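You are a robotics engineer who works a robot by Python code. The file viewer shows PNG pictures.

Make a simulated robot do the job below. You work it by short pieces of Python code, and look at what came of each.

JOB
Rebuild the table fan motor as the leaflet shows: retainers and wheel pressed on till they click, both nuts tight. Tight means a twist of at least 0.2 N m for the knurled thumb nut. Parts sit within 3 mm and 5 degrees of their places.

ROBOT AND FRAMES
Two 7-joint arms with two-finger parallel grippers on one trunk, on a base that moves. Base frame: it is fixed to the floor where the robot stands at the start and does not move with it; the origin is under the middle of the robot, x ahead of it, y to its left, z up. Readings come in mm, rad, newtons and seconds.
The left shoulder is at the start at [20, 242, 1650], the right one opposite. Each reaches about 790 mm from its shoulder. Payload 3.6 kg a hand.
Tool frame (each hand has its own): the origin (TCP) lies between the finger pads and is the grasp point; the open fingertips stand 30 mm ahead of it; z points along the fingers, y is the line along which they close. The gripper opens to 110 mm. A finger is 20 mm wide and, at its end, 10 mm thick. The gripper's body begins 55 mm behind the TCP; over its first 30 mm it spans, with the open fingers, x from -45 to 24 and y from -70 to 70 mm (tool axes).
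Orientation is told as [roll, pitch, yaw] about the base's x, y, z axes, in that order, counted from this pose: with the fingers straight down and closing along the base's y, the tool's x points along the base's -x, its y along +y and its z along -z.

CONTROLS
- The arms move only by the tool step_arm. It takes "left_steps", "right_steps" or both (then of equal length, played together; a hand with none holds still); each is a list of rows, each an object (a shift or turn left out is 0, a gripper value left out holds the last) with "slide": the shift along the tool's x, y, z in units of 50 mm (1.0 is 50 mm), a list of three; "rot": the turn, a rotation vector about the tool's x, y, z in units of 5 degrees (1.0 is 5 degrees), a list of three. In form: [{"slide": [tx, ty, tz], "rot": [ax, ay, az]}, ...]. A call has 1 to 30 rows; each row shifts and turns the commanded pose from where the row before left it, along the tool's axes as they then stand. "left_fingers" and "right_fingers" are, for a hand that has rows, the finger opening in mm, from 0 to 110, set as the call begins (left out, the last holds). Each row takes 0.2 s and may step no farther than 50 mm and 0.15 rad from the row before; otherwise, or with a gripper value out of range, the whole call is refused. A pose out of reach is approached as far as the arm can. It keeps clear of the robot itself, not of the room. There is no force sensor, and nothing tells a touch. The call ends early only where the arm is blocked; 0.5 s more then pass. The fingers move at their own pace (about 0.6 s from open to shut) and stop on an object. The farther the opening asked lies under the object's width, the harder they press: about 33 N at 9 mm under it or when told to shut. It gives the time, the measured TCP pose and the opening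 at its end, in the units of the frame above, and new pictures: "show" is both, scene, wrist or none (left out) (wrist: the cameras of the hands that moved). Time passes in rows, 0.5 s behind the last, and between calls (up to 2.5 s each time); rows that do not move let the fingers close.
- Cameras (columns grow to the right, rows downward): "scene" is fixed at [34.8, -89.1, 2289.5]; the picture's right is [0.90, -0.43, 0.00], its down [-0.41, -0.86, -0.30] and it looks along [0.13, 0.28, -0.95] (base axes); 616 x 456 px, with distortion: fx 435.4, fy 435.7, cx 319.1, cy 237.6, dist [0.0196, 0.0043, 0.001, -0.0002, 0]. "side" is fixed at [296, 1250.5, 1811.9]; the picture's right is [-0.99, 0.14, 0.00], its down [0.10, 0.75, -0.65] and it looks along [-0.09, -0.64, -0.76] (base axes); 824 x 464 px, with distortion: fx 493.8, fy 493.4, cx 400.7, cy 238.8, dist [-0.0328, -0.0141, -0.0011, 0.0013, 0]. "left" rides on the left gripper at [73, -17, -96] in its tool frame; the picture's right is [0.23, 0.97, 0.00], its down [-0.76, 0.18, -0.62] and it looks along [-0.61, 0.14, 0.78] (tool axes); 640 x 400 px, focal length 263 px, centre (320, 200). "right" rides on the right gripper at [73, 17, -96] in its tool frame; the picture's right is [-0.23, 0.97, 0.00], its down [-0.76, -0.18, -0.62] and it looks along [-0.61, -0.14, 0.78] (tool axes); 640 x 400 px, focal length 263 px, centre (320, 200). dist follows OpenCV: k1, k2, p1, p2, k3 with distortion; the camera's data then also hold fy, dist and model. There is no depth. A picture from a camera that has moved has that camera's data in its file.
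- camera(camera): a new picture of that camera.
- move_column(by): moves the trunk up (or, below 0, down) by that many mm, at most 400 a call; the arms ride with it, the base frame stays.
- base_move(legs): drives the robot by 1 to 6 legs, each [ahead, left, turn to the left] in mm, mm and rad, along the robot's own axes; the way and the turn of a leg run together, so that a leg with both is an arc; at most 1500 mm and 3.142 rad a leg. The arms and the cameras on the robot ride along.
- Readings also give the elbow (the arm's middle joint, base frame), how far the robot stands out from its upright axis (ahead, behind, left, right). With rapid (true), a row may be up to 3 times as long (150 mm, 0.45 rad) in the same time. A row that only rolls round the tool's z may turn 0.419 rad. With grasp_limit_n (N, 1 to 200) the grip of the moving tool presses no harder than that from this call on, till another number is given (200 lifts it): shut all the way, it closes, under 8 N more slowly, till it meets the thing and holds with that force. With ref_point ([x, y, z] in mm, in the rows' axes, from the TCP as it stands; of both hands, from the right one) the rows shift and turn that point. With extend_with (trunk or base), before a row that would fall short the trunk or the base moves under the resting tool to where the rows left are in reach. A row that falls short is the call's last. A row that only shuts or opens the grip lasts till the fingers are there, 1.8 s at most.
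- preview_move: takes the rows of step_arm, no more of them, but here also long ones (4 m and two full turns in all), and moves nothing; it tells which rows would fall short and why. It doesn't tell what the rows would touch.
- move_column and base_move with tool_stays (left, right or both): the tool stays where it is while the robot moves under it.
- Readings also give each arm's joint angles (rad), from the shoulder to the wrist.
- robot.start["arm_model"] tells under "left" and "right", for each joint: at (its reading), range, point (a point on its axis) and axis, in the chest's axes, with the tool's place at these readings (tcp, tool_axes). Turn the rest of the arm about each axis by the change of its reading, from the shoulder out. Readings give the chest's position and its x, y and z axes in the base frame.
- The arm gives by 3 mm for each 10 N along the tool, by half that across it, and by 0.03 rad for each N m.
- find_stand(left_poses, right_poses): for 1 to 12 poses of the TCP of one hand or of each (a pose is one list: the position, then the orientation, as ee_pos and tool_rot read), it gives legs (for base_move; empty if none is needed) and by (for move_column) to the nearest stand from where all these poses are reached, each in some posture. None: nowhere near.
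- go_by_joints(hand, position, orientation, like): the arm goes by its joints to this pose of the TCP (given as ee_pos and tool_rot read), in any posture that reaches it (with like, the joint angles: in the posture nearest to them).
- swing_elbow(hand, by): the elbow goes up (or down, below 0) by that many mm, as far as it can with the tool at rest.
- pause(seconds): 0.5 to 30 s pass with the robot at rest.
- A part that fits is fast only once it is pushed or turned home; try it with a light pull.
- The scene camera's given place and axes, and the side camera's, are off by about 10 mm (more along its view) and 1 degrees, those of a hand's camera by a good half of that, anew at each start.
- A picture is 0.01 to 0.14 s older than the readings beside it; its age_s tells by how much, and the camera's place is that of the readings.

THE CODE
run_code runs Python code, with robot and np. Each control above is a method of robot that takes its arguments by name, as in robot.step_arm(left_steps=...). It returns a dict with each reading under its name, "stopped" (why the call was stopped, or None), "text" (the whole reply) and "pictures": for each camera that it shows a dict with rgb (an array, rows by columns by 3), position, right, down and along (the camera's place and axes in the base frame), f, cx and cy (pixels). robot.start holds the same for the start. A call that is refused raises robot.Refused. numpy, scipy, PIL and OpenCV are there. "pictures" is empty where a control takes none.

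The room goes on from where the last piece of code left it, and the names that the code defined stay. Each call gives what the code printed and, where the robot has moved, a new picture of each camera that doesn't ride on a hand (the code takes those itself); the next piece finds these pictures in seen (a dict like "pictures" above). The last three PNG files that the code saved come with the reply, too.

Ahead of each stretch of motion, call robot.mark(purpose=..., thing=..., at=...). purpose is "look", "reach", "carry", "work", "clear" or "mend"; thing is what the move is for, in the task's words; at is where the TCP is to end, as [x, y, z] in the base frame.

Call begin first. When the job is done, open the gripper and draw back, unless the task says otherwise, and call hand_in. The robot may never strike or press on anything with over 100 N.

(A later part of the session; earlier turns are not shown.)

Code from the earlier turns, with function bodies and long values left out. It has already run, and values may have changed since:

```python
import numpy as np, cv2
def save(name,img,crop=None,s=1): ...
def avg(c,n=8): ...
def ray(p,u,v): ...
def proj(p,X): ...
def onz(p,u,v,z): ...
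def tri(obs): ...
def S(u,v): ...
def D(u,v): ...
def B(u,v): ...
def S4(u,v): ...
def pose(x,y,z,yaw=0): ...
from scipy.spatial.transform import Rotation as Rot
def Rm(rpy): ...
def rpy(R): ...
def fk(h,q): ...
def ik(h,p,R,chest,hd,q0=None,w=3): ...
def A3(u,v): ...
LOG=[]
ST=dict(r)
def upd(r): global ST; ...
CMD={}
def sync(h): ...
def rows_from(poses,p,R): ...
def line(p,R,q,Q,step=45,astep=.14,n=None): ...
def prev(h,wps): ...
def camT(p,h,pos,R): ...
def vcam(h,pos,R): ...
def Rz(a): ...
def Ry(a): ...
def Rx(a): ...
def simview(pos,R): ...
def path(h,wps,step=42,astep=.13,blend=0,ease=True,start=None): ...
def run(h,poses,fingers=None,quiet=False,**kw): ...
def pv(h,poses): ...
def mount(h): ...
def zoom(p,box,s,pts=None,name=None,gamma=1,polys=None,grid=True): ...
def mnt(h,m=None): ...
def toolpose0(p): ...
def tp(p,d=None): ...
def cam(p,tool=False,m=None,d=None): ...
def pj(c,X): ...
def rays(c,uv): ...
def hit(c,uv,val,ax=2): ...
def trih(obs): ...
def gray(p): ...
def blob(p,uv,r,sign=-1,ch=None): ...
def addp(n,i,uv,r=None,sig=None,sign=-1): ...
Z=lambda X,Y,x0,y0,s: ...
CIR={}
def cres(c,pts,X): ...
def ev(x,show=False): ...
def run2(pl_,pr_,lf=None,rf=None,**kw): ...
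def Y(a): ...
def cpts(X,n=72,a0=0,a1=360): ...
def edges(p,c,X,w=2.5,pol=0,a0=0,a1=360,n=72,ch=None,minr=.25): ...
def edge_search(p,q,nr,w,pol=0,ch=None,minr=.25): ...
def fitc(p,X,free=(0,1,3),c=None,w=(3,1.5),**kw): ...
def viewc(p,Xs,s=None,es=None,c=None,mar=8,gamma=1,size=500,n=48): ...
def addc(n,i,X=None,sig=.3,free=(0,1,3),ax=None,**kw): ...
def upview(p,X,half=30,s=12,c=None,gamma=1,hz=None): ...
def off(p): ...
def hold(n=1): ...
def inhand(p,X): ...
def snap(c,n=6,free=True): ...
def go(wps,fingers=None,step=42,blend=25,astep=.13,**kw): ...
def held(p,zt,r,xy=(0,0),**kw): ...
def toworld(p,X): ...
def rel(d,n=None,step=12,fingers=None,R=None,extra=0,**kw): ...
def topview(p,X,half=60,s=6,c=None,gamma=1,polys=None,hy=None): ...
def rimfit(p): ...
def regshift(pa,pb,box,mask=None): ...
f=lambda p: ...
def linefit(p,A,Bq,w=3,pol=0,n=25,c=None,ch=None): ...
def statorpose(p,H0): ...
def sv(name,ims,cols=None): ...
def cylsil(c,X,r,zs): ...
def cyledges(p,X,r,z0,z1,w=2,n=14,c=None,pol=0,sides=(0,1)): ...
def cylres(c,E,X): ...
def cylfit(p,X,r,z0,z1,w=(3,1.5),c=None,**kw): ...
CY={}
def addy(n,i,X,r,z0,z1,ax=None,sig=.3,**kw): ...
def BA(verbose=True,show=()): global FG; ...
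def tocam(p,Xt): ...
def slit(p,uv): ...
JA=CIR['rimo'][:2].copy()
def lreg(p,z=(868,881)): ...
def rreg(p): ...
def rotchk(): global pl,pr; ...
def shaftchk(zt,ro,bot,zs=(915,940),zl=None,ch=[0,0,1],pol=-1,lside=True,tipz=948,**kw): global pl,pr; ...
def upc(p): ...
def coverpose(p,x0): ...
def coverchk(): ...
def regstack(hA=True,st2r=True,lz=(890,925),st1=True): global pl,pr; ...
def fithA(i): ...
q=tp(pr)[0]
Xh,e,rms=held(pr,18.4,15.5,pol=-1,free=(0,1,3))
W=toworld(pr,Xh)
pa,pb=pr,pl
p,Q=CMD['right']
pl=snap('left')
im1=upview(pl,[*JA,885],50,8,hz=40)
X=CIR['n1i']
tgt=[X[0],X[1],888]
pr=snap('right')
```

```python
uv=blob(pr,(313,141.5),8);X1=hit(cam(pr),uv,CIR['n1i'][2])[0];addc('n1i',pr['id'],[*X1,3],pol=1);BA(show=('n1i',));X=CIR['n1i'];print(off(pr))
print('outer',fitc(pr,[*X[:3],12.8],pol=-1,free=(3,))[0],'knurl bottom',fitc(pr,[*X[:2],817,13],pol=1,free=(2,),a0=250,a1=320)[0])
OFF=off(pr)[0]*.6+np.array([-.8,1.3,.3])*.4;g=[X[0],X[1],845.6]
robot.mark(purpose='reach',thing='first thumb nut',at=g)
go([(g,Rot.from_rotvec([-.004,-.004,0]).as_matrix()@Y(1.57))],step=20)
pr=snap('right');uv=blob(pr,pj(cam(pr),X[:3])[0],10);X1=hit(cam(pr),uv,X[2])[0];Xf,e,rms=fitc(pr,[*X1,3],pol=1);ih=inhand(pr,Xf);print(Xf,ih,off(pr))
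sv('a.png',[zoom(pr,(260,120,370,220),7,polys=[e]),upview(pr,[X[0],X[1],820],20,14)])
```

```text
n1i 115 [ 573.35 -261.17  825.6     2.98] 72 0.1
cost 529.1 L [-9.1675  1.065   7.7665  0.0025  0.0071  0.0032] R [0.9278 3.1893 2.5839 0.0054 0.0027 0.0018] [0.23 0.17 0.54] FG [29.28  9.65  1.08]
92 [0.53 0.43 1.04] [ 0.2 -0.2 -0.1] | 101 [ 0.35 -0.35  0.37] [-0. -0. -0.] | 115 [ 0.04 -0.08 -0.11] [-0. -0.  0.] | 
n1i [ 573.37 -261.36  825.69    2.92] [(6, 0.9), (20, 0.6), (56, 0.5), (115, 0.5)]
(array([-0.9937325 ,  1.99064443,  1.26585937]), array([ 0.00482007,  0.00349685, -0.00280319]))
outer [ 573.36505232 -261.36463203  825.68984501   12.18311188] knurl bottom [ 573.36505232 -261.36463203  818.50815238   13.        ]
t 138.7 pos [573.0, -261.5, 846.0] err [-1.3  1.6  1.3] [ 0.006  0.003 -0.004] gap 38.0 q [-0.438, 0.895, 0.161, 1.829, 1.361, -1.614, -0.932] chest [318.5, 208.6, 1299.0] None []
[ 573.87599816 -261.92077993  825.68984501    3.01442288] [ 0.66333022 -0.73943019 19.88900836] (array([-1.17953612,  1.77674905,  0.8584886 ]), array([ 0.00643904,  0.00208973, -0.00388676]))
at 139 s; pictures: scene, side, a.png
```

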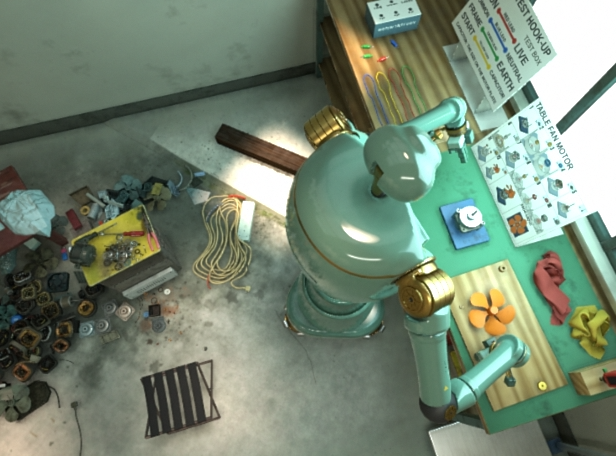

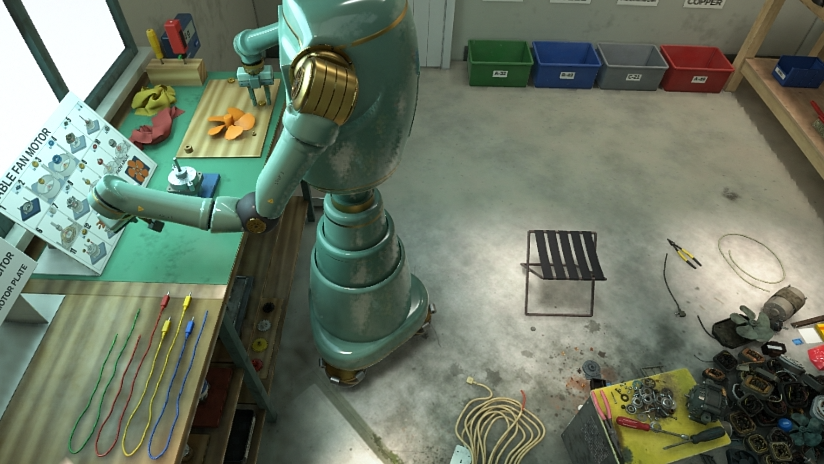

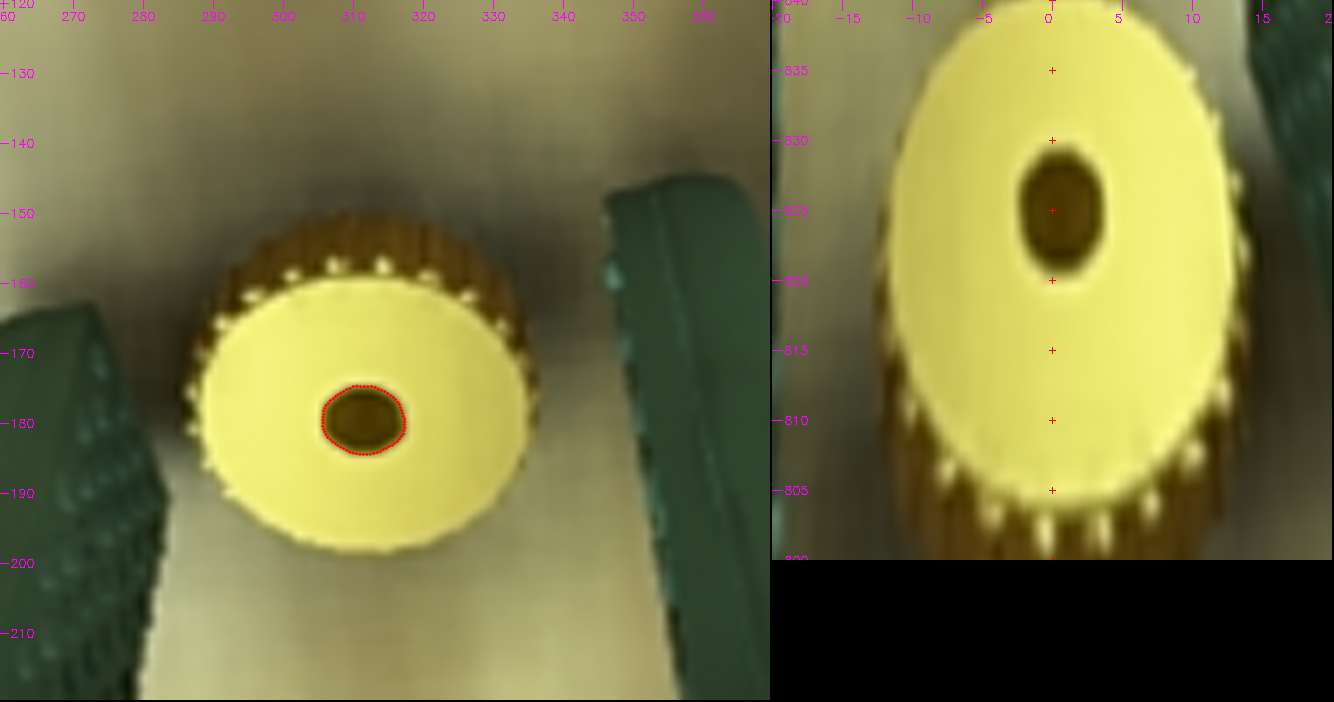

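```python
p,Q=CMD['right'];run('right',[(p+Q@np.array([.5,-.6,0]),Q)]*3,fingers=0,grasp_limit_n=25)
assert 22<ST['right_finger_gap']<27
pr=snap('right');Xh,e,rms=held(pr,19.9,3,pol=1);print(Xh,rms)
ST1,ST2=CY['st1'][:2],CY['st2'][:2];OFF=np.array([.6,1.8,.4]);p=CMD['right'][0];RN=Y(np.pi)
tgt=[*(ST2-(Rz(np.pi)@np.r_[Xh[:2],0])[:2]),938]
robot.mark(purpose='carry',thing='first thumb nut',at=tgt)
go([((p[0]+.6,p[1]+1.8,895),Y(1.62)),((695,140,953),Y(3.0)),((*tgt[:2],951),RN),(tgt,RN)],step=40,blend=18,astep=.145)
def nutchk(S,zt=19.9,show=True):
    global pr,pl
    pr=snap('right');pl=snap('left');q,R=tp(pr);print(pr['id'],q.round(1),off(pr),'j7',ST['right_joint angles'][6])
    Xh,e,rms=held(pr,zt,3,pol=1);W=toworld(pr,Xh);print('held',Xh.round(2),'world',W.round(2),(W[:2]-S).round(2))
    if show: sv('a.png',[zoom(pr,(255,85,375,215),6,polys=[e,pj(cam(pr),cpts([*S,886.5,6.5]))]),upview(pl,[*S,902],25,15,hz=26)])
nutchk(ST2)
```

```text
t 140.1 pos [573.5, -262.0, 846.1] err [-1.4  1.6  1.4] [-0.001  0.003 -0.003] gap 23.9 q [-0.435, 0.899, 0.155, 1.829, 1.358, -1.618, -0.923] chest [318.5, 208.6, 1299.0] None []
[  0.49363333  -0.01301249 -19.9          3.06180586] 0.0838196844248992
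t 143.8 pos [729.1, 197.0, 937.7] err [-0.1  1.8  0.1] [-0.003  -0.002  -0.0016] gap 23.8 q [0.761, 0.11, -0.923, 1.524, 1.508, -2.365, -1.244] chest [318.0, 209.2, 1300.1] None []
118 [729.4 197.  937.6] (array([0.26819515, 1.84338522, 0.0060942 ]), array([-0.00332602, -0.00117789, -0.00177084])) j7 -1.244
held [  0.47   0.11 -19.9    2.99] world [728.98 196.88 917.71] [-0.29 -0.14]
at 144 s; pictures: scene, side, a.png
```

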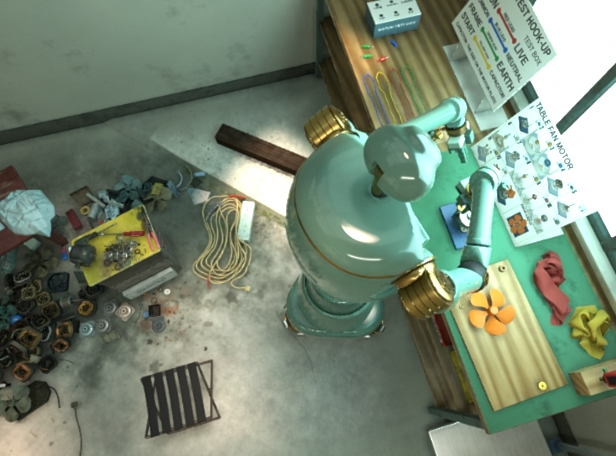

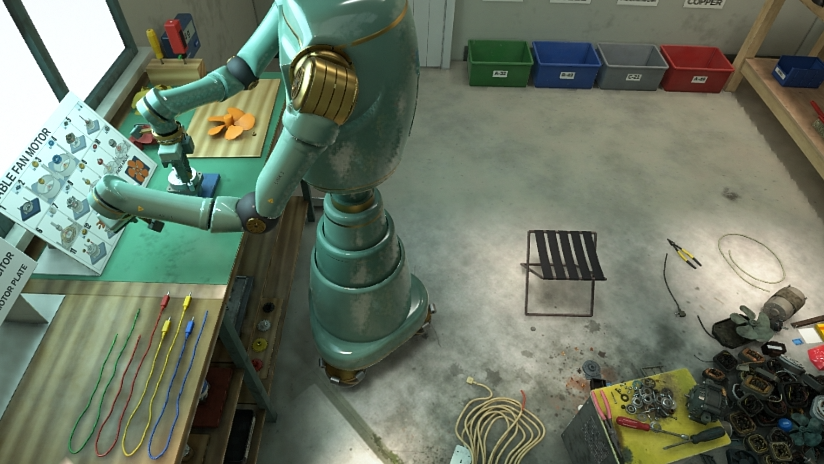

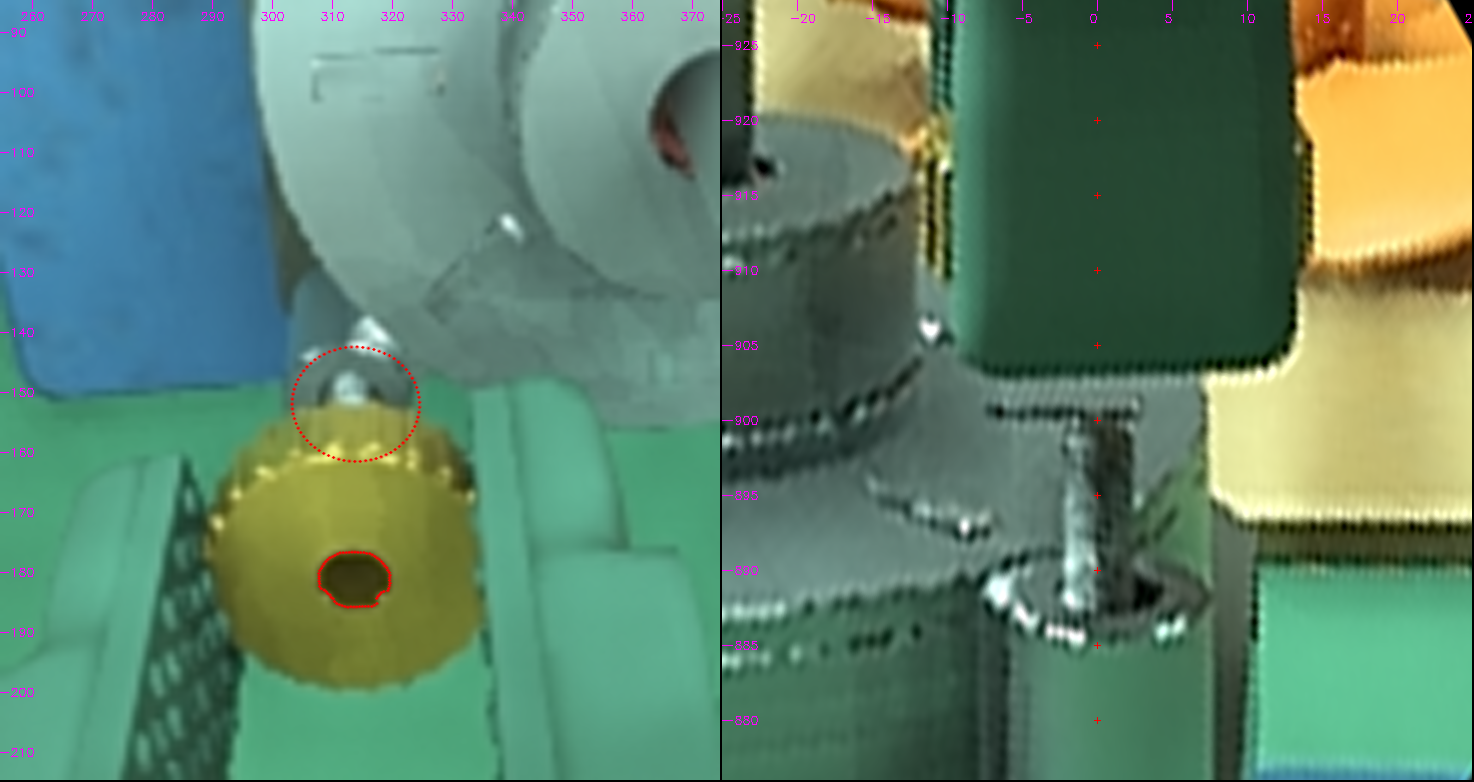

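```python
import inspect
print(CMD['right'], OFF)
print({k:v for k,v in ST.items() if k not in('text','pictures')})
nutchk(np.array(ST2),19.9)
```

```text
(array([729.16544483, 195.20231027, 937.6       ]), array([[ 1., -0.,  0.],
       [-0., -1.,  0.],
       [-0.,  0., -1.]])) [0.6 1.8 0.4]
{'stopped': None, 't': 143.8, 'left_ee_pos': [821.0, 360.0, 948.3], 'left_tool_rot': [-0.267, -0.566, -0.72], 'left_finger_gap': 4.1, 'left_joint angles': [0.557, 0.082, -0.138, 1.417, 1.316, -1.929, 0.003], 'left_elbow': [495.9, 482.2, 1034.9], 'right_ee_pos': [729.1, 197.0, 937.7], 'right_tool_rot': [0.003, 0.002, 3.14], 'right_finger_gap': 23.8, 'right_joint angles': [0.761, 0.11, -0.923, 1.524, 1.508, -2.365, -1.244], 'right_elbow': [564.3, -34.7, 1074.3], "right joints allow a turn about the tool's z of": [4.363, -1.745], 'trunk travel left (down, up)': [-413.0, 350.0], 'robot x, y, heading': [291.4, 207.1, 0.046], 'stands out': [580.0, 309.0, 317.0, 323.0], 'chest position': [318.0, 209.2, 1300.1], 'chest axes': [[0.9966, 0.0489, -0.066], [-0.049, 0.9988, 0.0001], [0.0659, 0.0032, 0.9978]]}
120 [729.4 197.  937.6] (array([0.26819515, 1.84338522, 0.0060942 ]), array([-0.00332602, -0.00117789, -0.00177084])) j7 -1.244
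held [  0.47   0.1  -19.9    2.99] world [728.99 196.88 917.71] [-0.28 -0.13]
at 144 s; pictures: a.png
```

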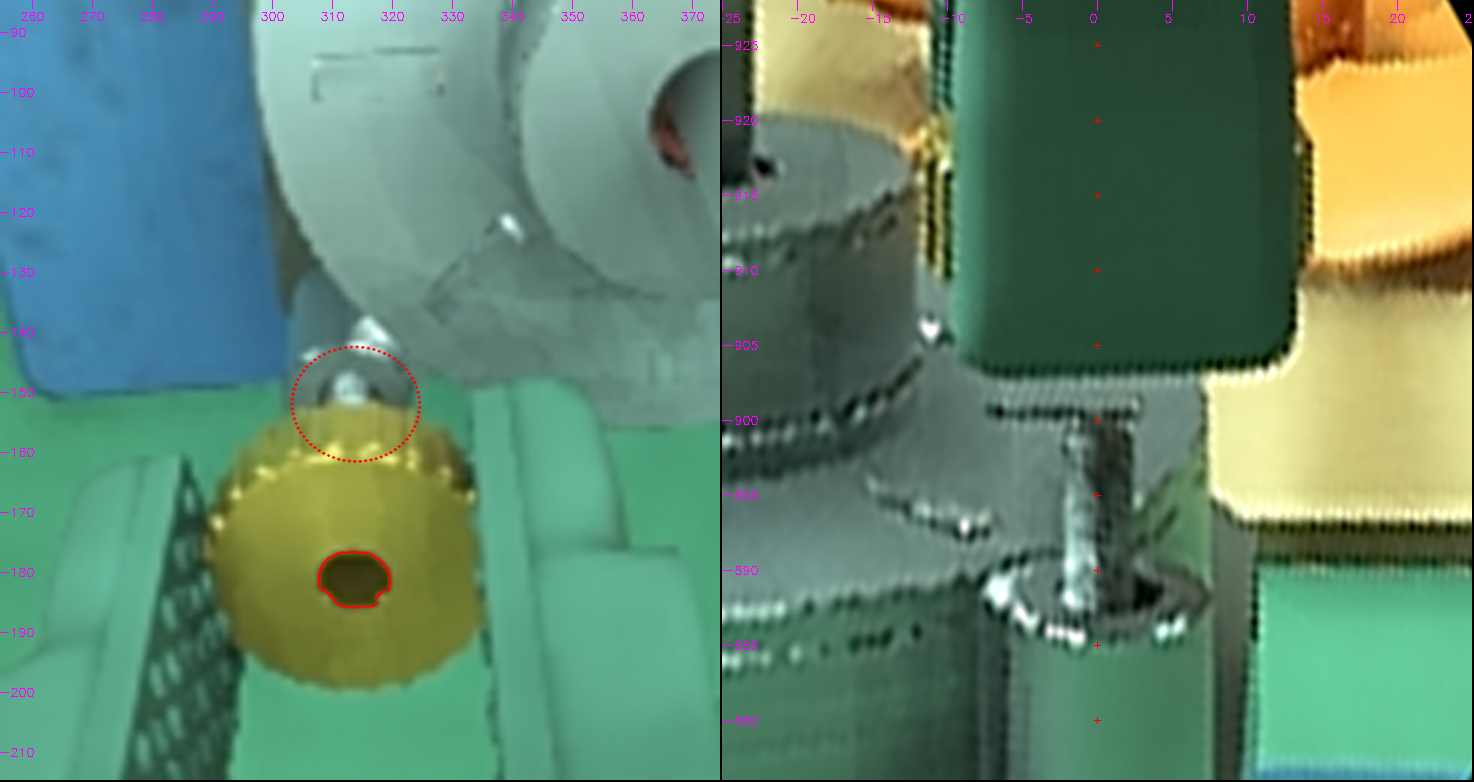

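```python
robot.mark(purpose='carry',thing='thumb nut',at=[730.1,197.2,930])
p,R=CMD['right']
r=run('right',[(p+np.array([.9,.2,-2.5]),R),(p+np.array([.9,.2,-5.5]),R),(p+np.array([.9,.2,-8]),R)])
nutchk(np.array(ST2),19.9)
```

```text
t 144.6 pos [730.6, 197.6, 930.2] err [0.5 2.2 0.6] [-0.003   0.     -0.0036] gap 23.8 q [0.752, 0.105, -0.923, 1.501, 1.473, -2.33, -1.279] chest [318.1, 209.4, 1300.1] None []
122 [730.6 197.1 930. ] (array([0.57937562, 1.66768475, 0.37838956]), array([-0.00293303,  0.00004178, -0.00464187])) j7 -1.279
held [  0.5    0.14 -19.9    2.99] world [730.14 196.88 910.08] [ 0.87 -0.14]
at 145 s; pictures: scene, side, a.png
```

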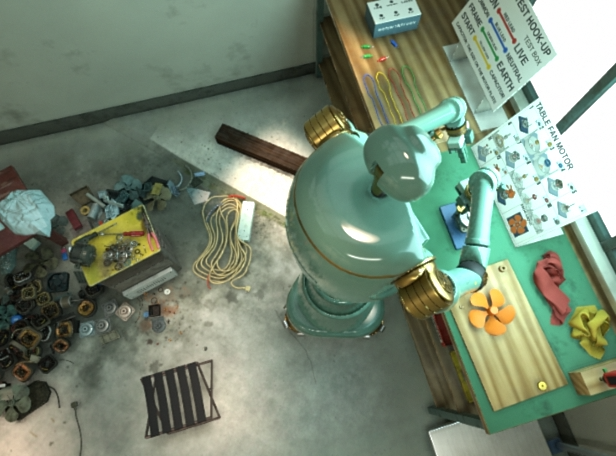

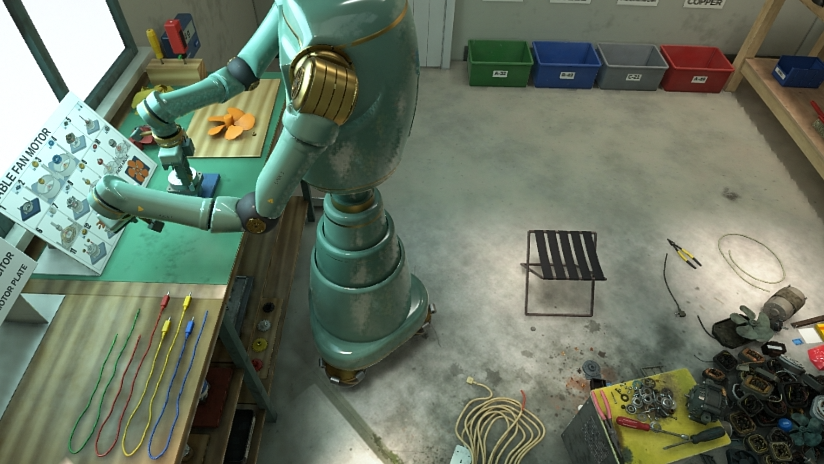

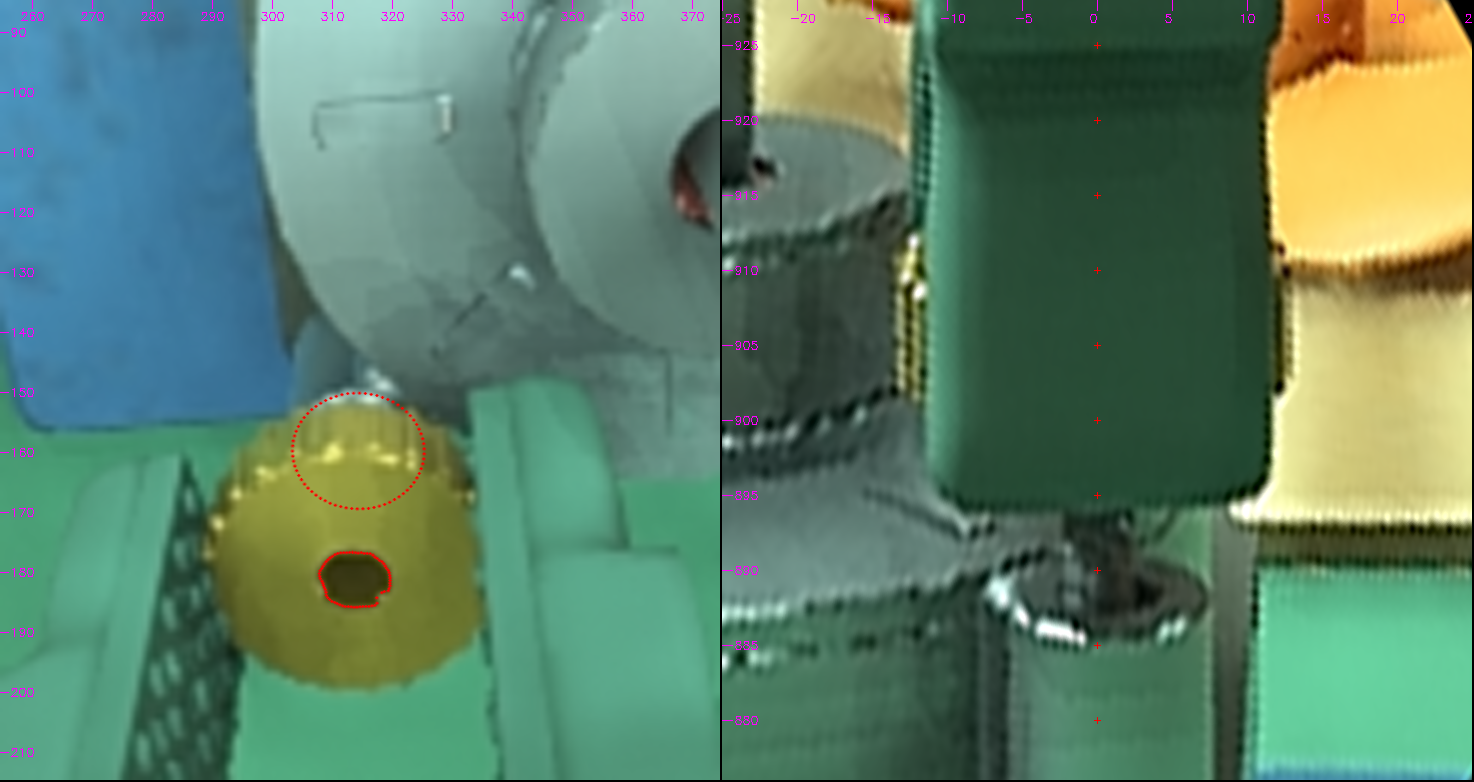

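```python
r=rel([0,0,-3],n=2)
nutchk(np.array(ST2),19.9)
```

```text
t 145.3 pos [731.4, 197.3, 927.1] err [1.3 1.9 0.5] [-0.001   0.     -0.0036] gap 23.8 q [0.747, 0.106, -0.923, 1.499, 1.461, -2.32, -1.29] chest [318.1, 209.4, 1300.1] None []
124 [731.1 197.4 927.1] (array([1.05697986, 1.95057899, 0.49234869]), array([-0.00133726,  0.0000917 , -0.00362253])) j7 -1.29
held [  0.52   0.14 -19.9    2.98] world [730.6  197.19 907.19] [1.33 0.17]
at 145 s; pictures: scene, side, a.png
```

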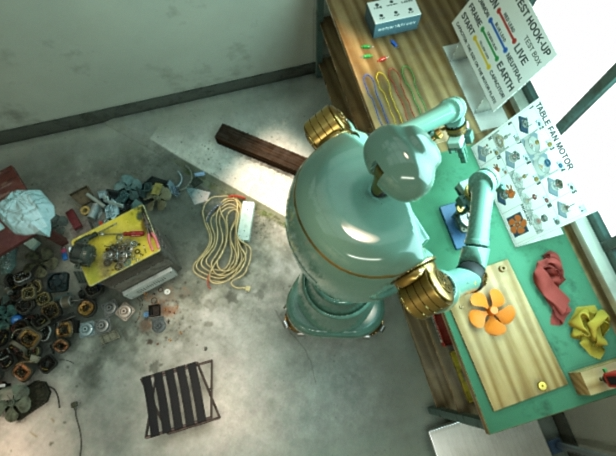

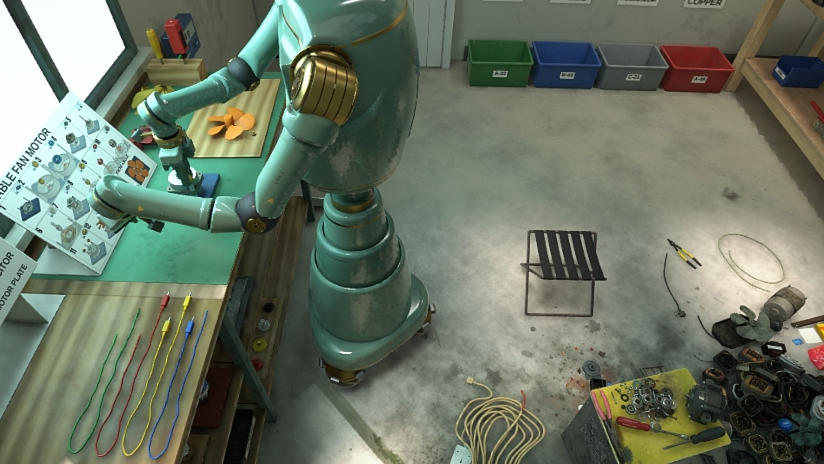

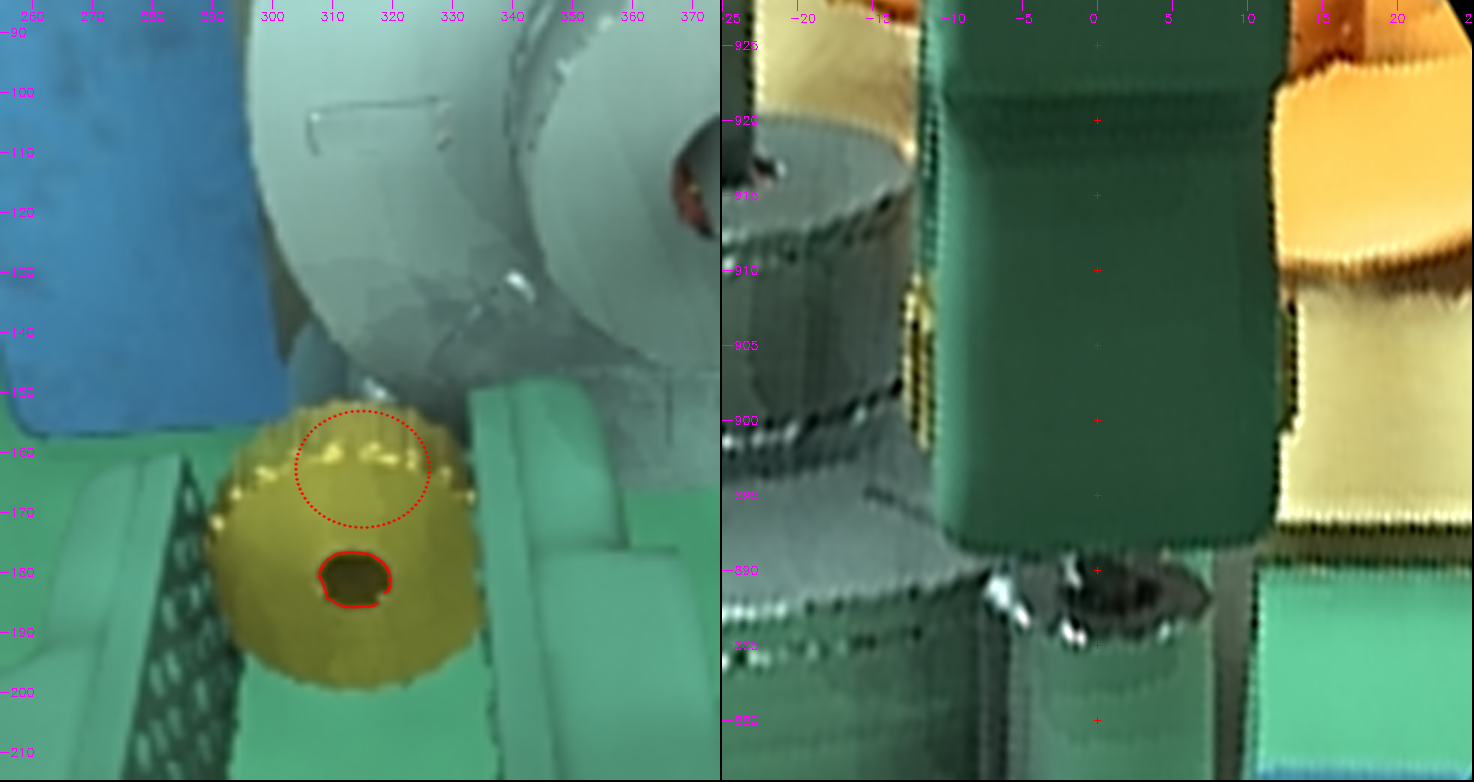

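```python
r=rel([0,0,-3],n=2)
nutchk(np.array(ST2),19.9)
```

```text
t 146.1 pos [730.2, 197.0, 924.6] err [0.1 1.6 1. ] [-0.001   0.     -0.0036] gap 23.9 q [0.744, 0.106, -0.923, 1.494, 1.447, -2.304, -1.304] chest [318.3, 209.7, 1300.1] None []
126 [730.2 197.5 925. ] (array([0.15307658, 2.09746229, 1.38588139]), array([-0.00169621,  0.00008608, -0.00336694])) j7 -1.304
held [  0.46   0.05 -19.9    3.01] world [729.75 197.41 905.09] [0.48 0.4 ]
at 146 s; pictures: scene, side, a.png
```

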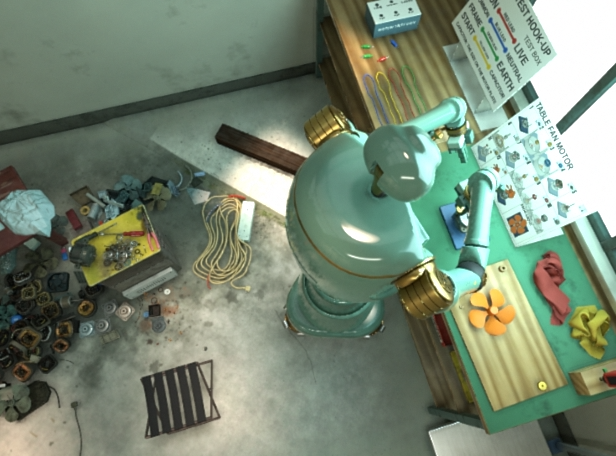

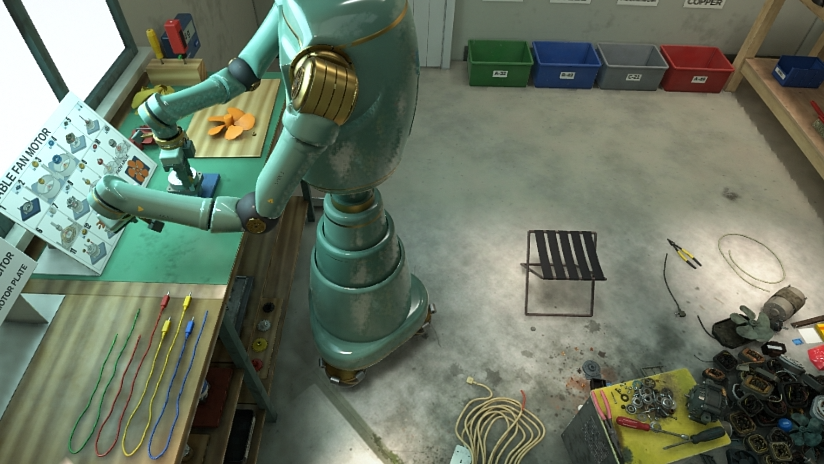

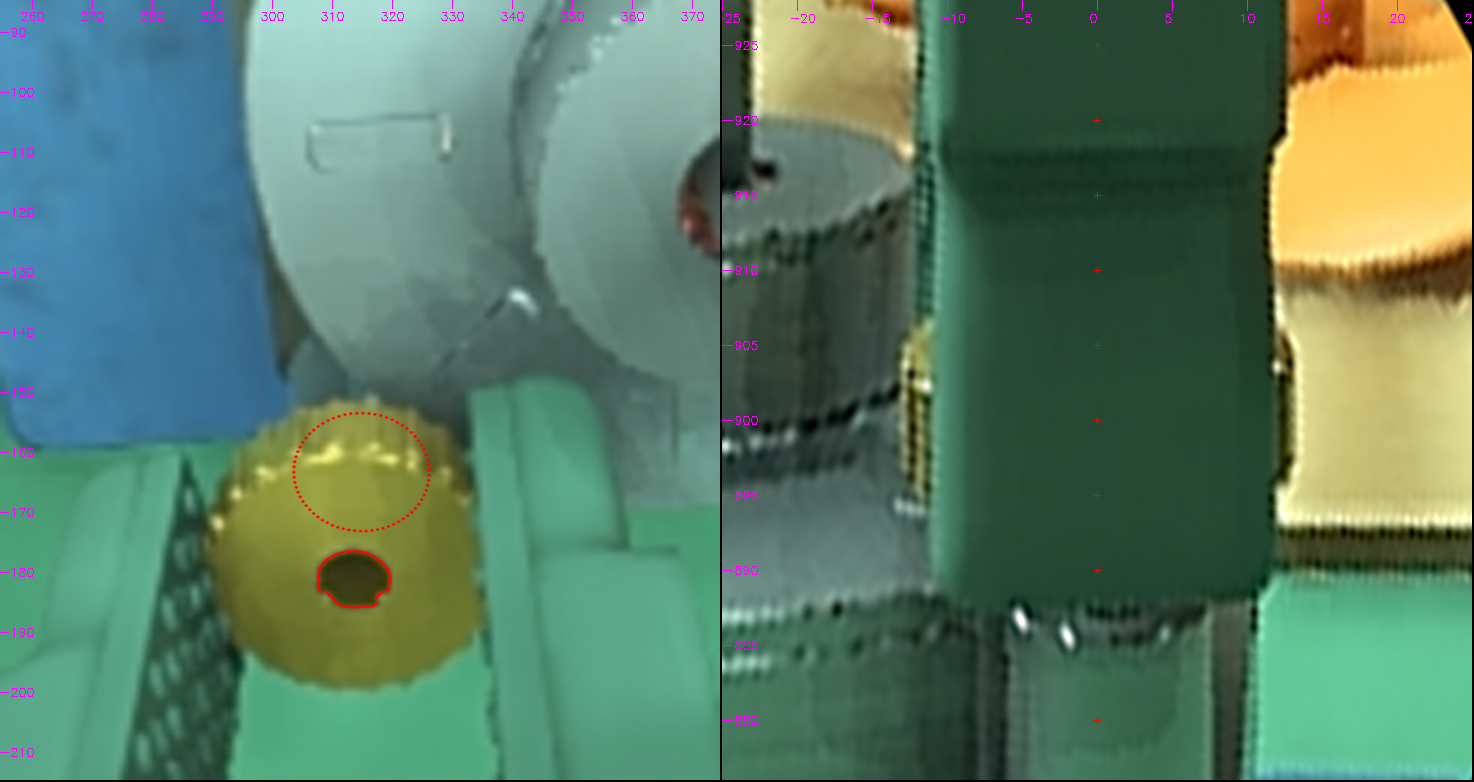

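```python
def tipz(p,S,u0=-6,u1=6,z0=880,z1=925):
    c=cam(p);X=np.array([*S,900.]);d=X-c[0];d[2]=0;d/=np.linalg.norm(d);rt=np.array([d[1],-d[0],0])
    zs=np.arange(z1,z0,-.05);us=np.arange(u0,u1,.5)
    W=np.array([[ [*(X[:2]+u*rt[:2]),z] for u in us] for z in zs]);uv=pj(c,W.reshape(-1,3)).reshape(len(zs),len(us),2).astype(np.float32)
    im=cv2.remap(p['f32'],uv[...,0],uv[...,1],cv2.INTER_CUBIC).mean(1)
    return zs,im
def hshift(pa,pb,S,z0=905,z1=960):
    za,a=tipz(pa,S,z0=z0-12,z1=z1+12);zb,b=tipz(pb,S,z0=z0-12,z1=z1+12);m=(za>z0)&(za<z1);i=np.where(m)[0]
    ga=np.gradient(a.sum(1));gb=np.gradient(b.sum(1));ks=np.arange(-200,200);sc=[np.corrcoef(ga[i],gb[i+k])[0,1] for k in ks];k=ks[np.argmax(sc)]
    return round(-k*.05,2),round(max(sc),3)
L=[p for p in LOG if p['id'] in(119,121,123,125,127)] if isinstance(LOG,list) else [LOG[i] for i in (119,121,123,125,127)]
for a,b in zip(L[:-1],L[1:]): print(a['id'],b['id'],hshift(a,b,ST2,915,965))
pl0=pl
r=rel([0,0,-2.5],n=2)
nutchk(np.array(ST2),19.9);print(hshift(pl0,pl,ST2,905,960))
```

```text
119 121 (np.float64(0.0), np.float64(0.998))
121 123 (np.float64(-9.15), np.float64(0.942))
123 125 (np.float64(-2.9), np.float64(0.969))
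125 127 (np.float64(-3.7), np.float64(0.968))
t 146.6 pos [730.2, 197.0, 924.6] err [0.1 1.6 3.5] [ 0.001  -0.002  -0.0026] gap 23.8 q [0.744, 0.106, -0.923, 1.491, 1.443, -2.3, -1.309] chest [317.5, 209.6, 1300.2] None []
128 [730.2 197.5 925. ] (array([0.14036785, 2.1141889 , 3.86053235]), array([-0.00042679, -0.00132581, -0.00274054])) j7 -1.309
held [ -0.02   0.12 -19.9    2.97] world [730.25 197.39 905.06] [0.98 0.38]
(np.float64(-0.25), np.float64(0.985))
at 147 s; pictures: scene, side, a.png
```

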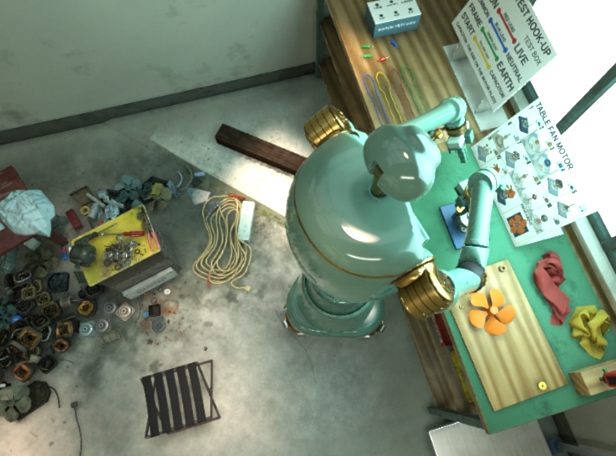

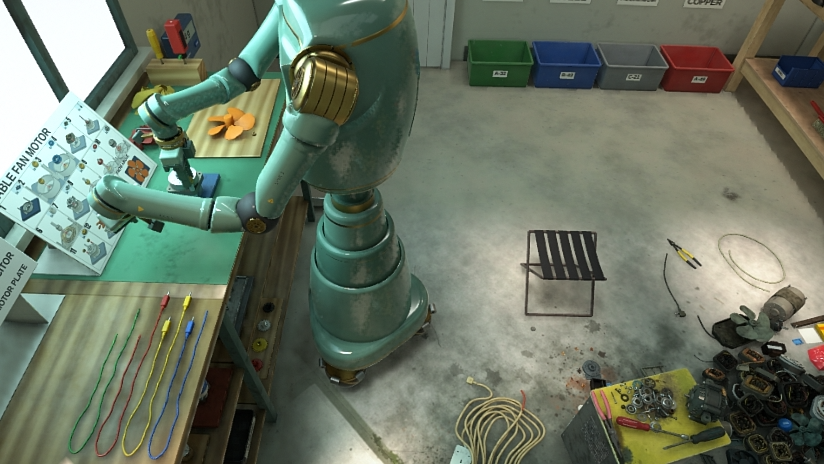

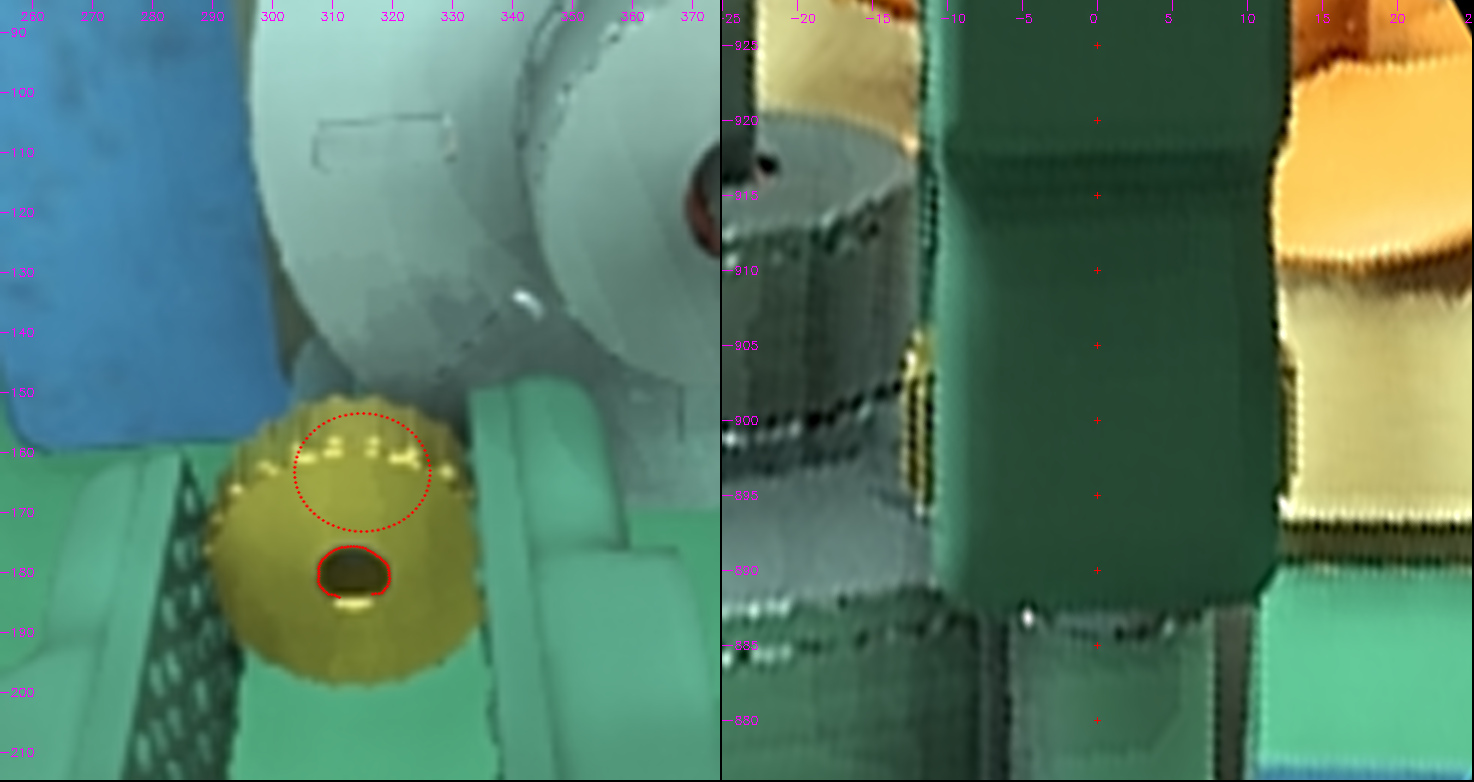

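```python
YAW=np.pi
def turn(da,step=.41,fingers=None,dz=0,ease=True,**kw):
    """pure roll rows; da<0 clockwise seen from above"""
    global YAW
    p,R=CMD['right'];n=int(np.ceil(abs(da)/step-1e-9));w=np.ones(n)
    ps=[(p.copy(),Y(YAW+da*s)) for s in np.cumsum(w)/w.sum()]
    YAW+=da
    return run('right',ps,fingers=fingers,**kw)
def yawerr(p): return off(p)[1][2]
robot.mark(purpose='work',thing='thumb nut',at=[730.2,197.2,923])
pl0=pl;pr0=pr
r=turn(-np.pi/2)
pr=snap('right');pl=snap('left');print(tp(pr)[0].round(2),off(pr))
print(held(pr,19.9,3,pol=1)[0].round(2))
sv('a.png',[zoom(pr,(255,105,375,215),6),upview(pl,[*ST2,902],28,14,hz=24)])
```

```text
t 147.9 pos [729.6, 195.3, 924.0] err [-0.5 -0.1  2.9] [-0.001   0.001  -0.0018] gap 23.8 q [0.649, 0.028, -0.777, 1.492, 1.363, -2.419, 0.227] chest [318.3, 207.8, 1299.2] None []
[730.18 196.48 923.64] (array([0.11024911, 1.07474272, 2.54302133]), array([ 0.00025036,  0.00118613, -0.00352059]))
[  0.04   0.11 -19.9    2.96]
at 148 s; pictures: scene, side, a.png
```

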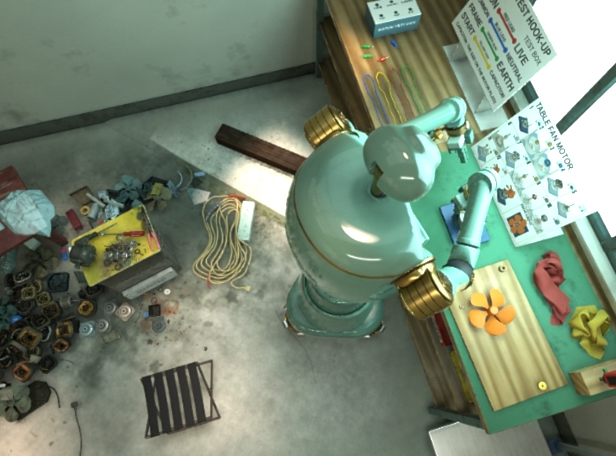

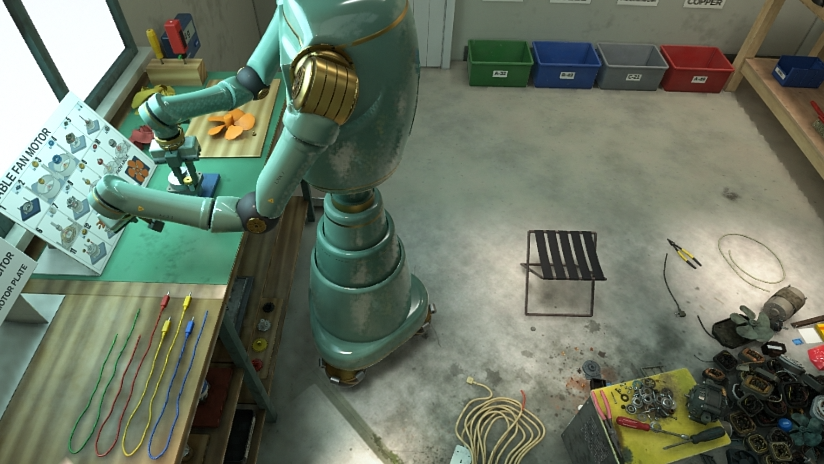

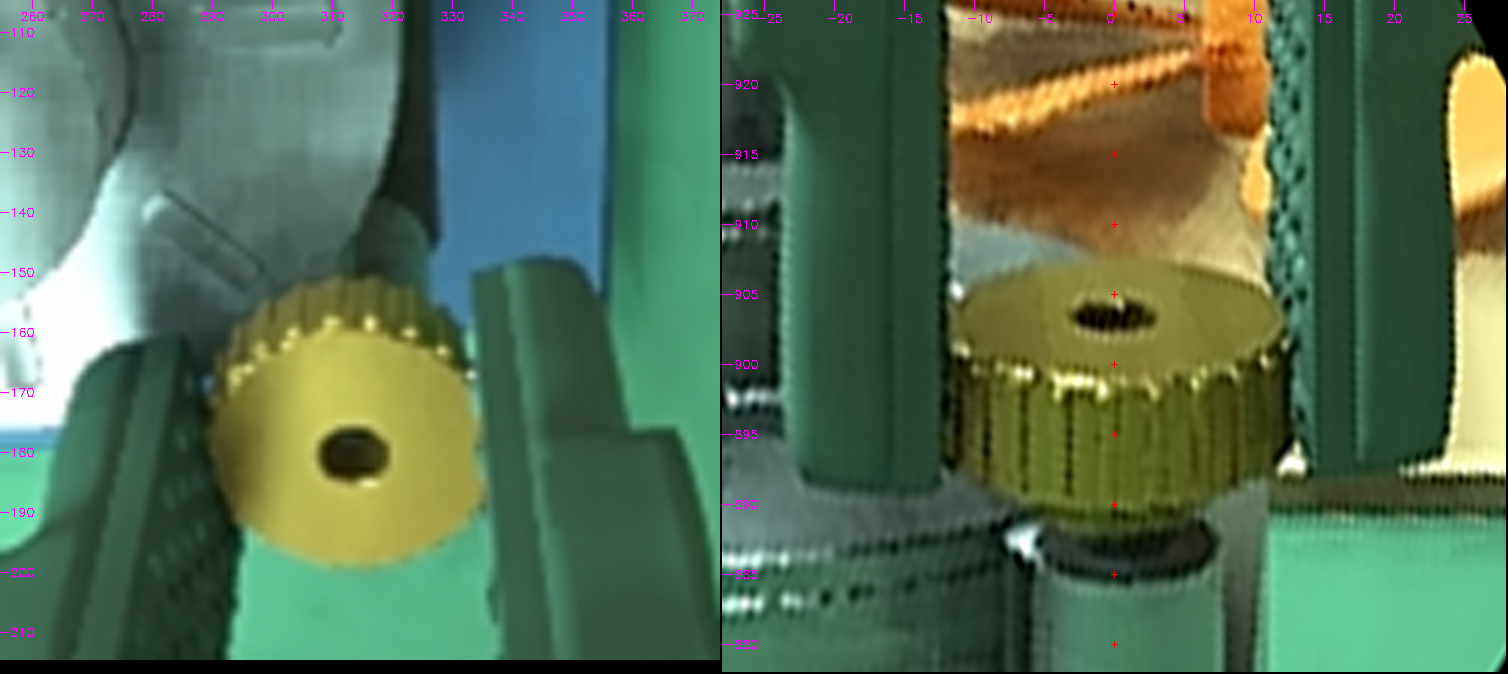

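```python
def nutz(p,S,z0=903):
    X,e,rms=fitc(p,[*S,z0,3.0],[0,2],1,None) if False else (None,None,None)
print(ST["right joints allow a turn about the tool's z of"])
pl1=pl;pr1=pr
r=turn(-2.6)
pr=snap('right');pl=snap('left');print(tp(pr)[0].round(2),off(pr))
print(held(pr,19.9,3,pol=1)[0].round(2),ST["right joints allow a turn about the tool's z of"])
sv('a.png',[zoom(pr,(255,105,375,215),6),upview(pl,[*ST2,902],28,14,hz=24)])
```

```text
[1.745, -3.142]
t 149.7 pos [729.5, 196.5, 923.6] err [-0.6  1.1  2.5] [0.0058 0.     0.0002] gap 23.8 q [0.485, -0.199, -0.466, 1.492, 1.052, -2.552, 2.616] chest [318.6, 208.2, 1299.7] None []
[729.24 196.84 923.63] (array([-0.82225251,  1.44118752,  2.52833303]), array([ 0.00469787, -0.00022112, -0.00075438]))
[ -0.19   0.02 -19.9    2.91] [0.0, -5.76]
at 150 s; pictures: scene, side, a.png
```

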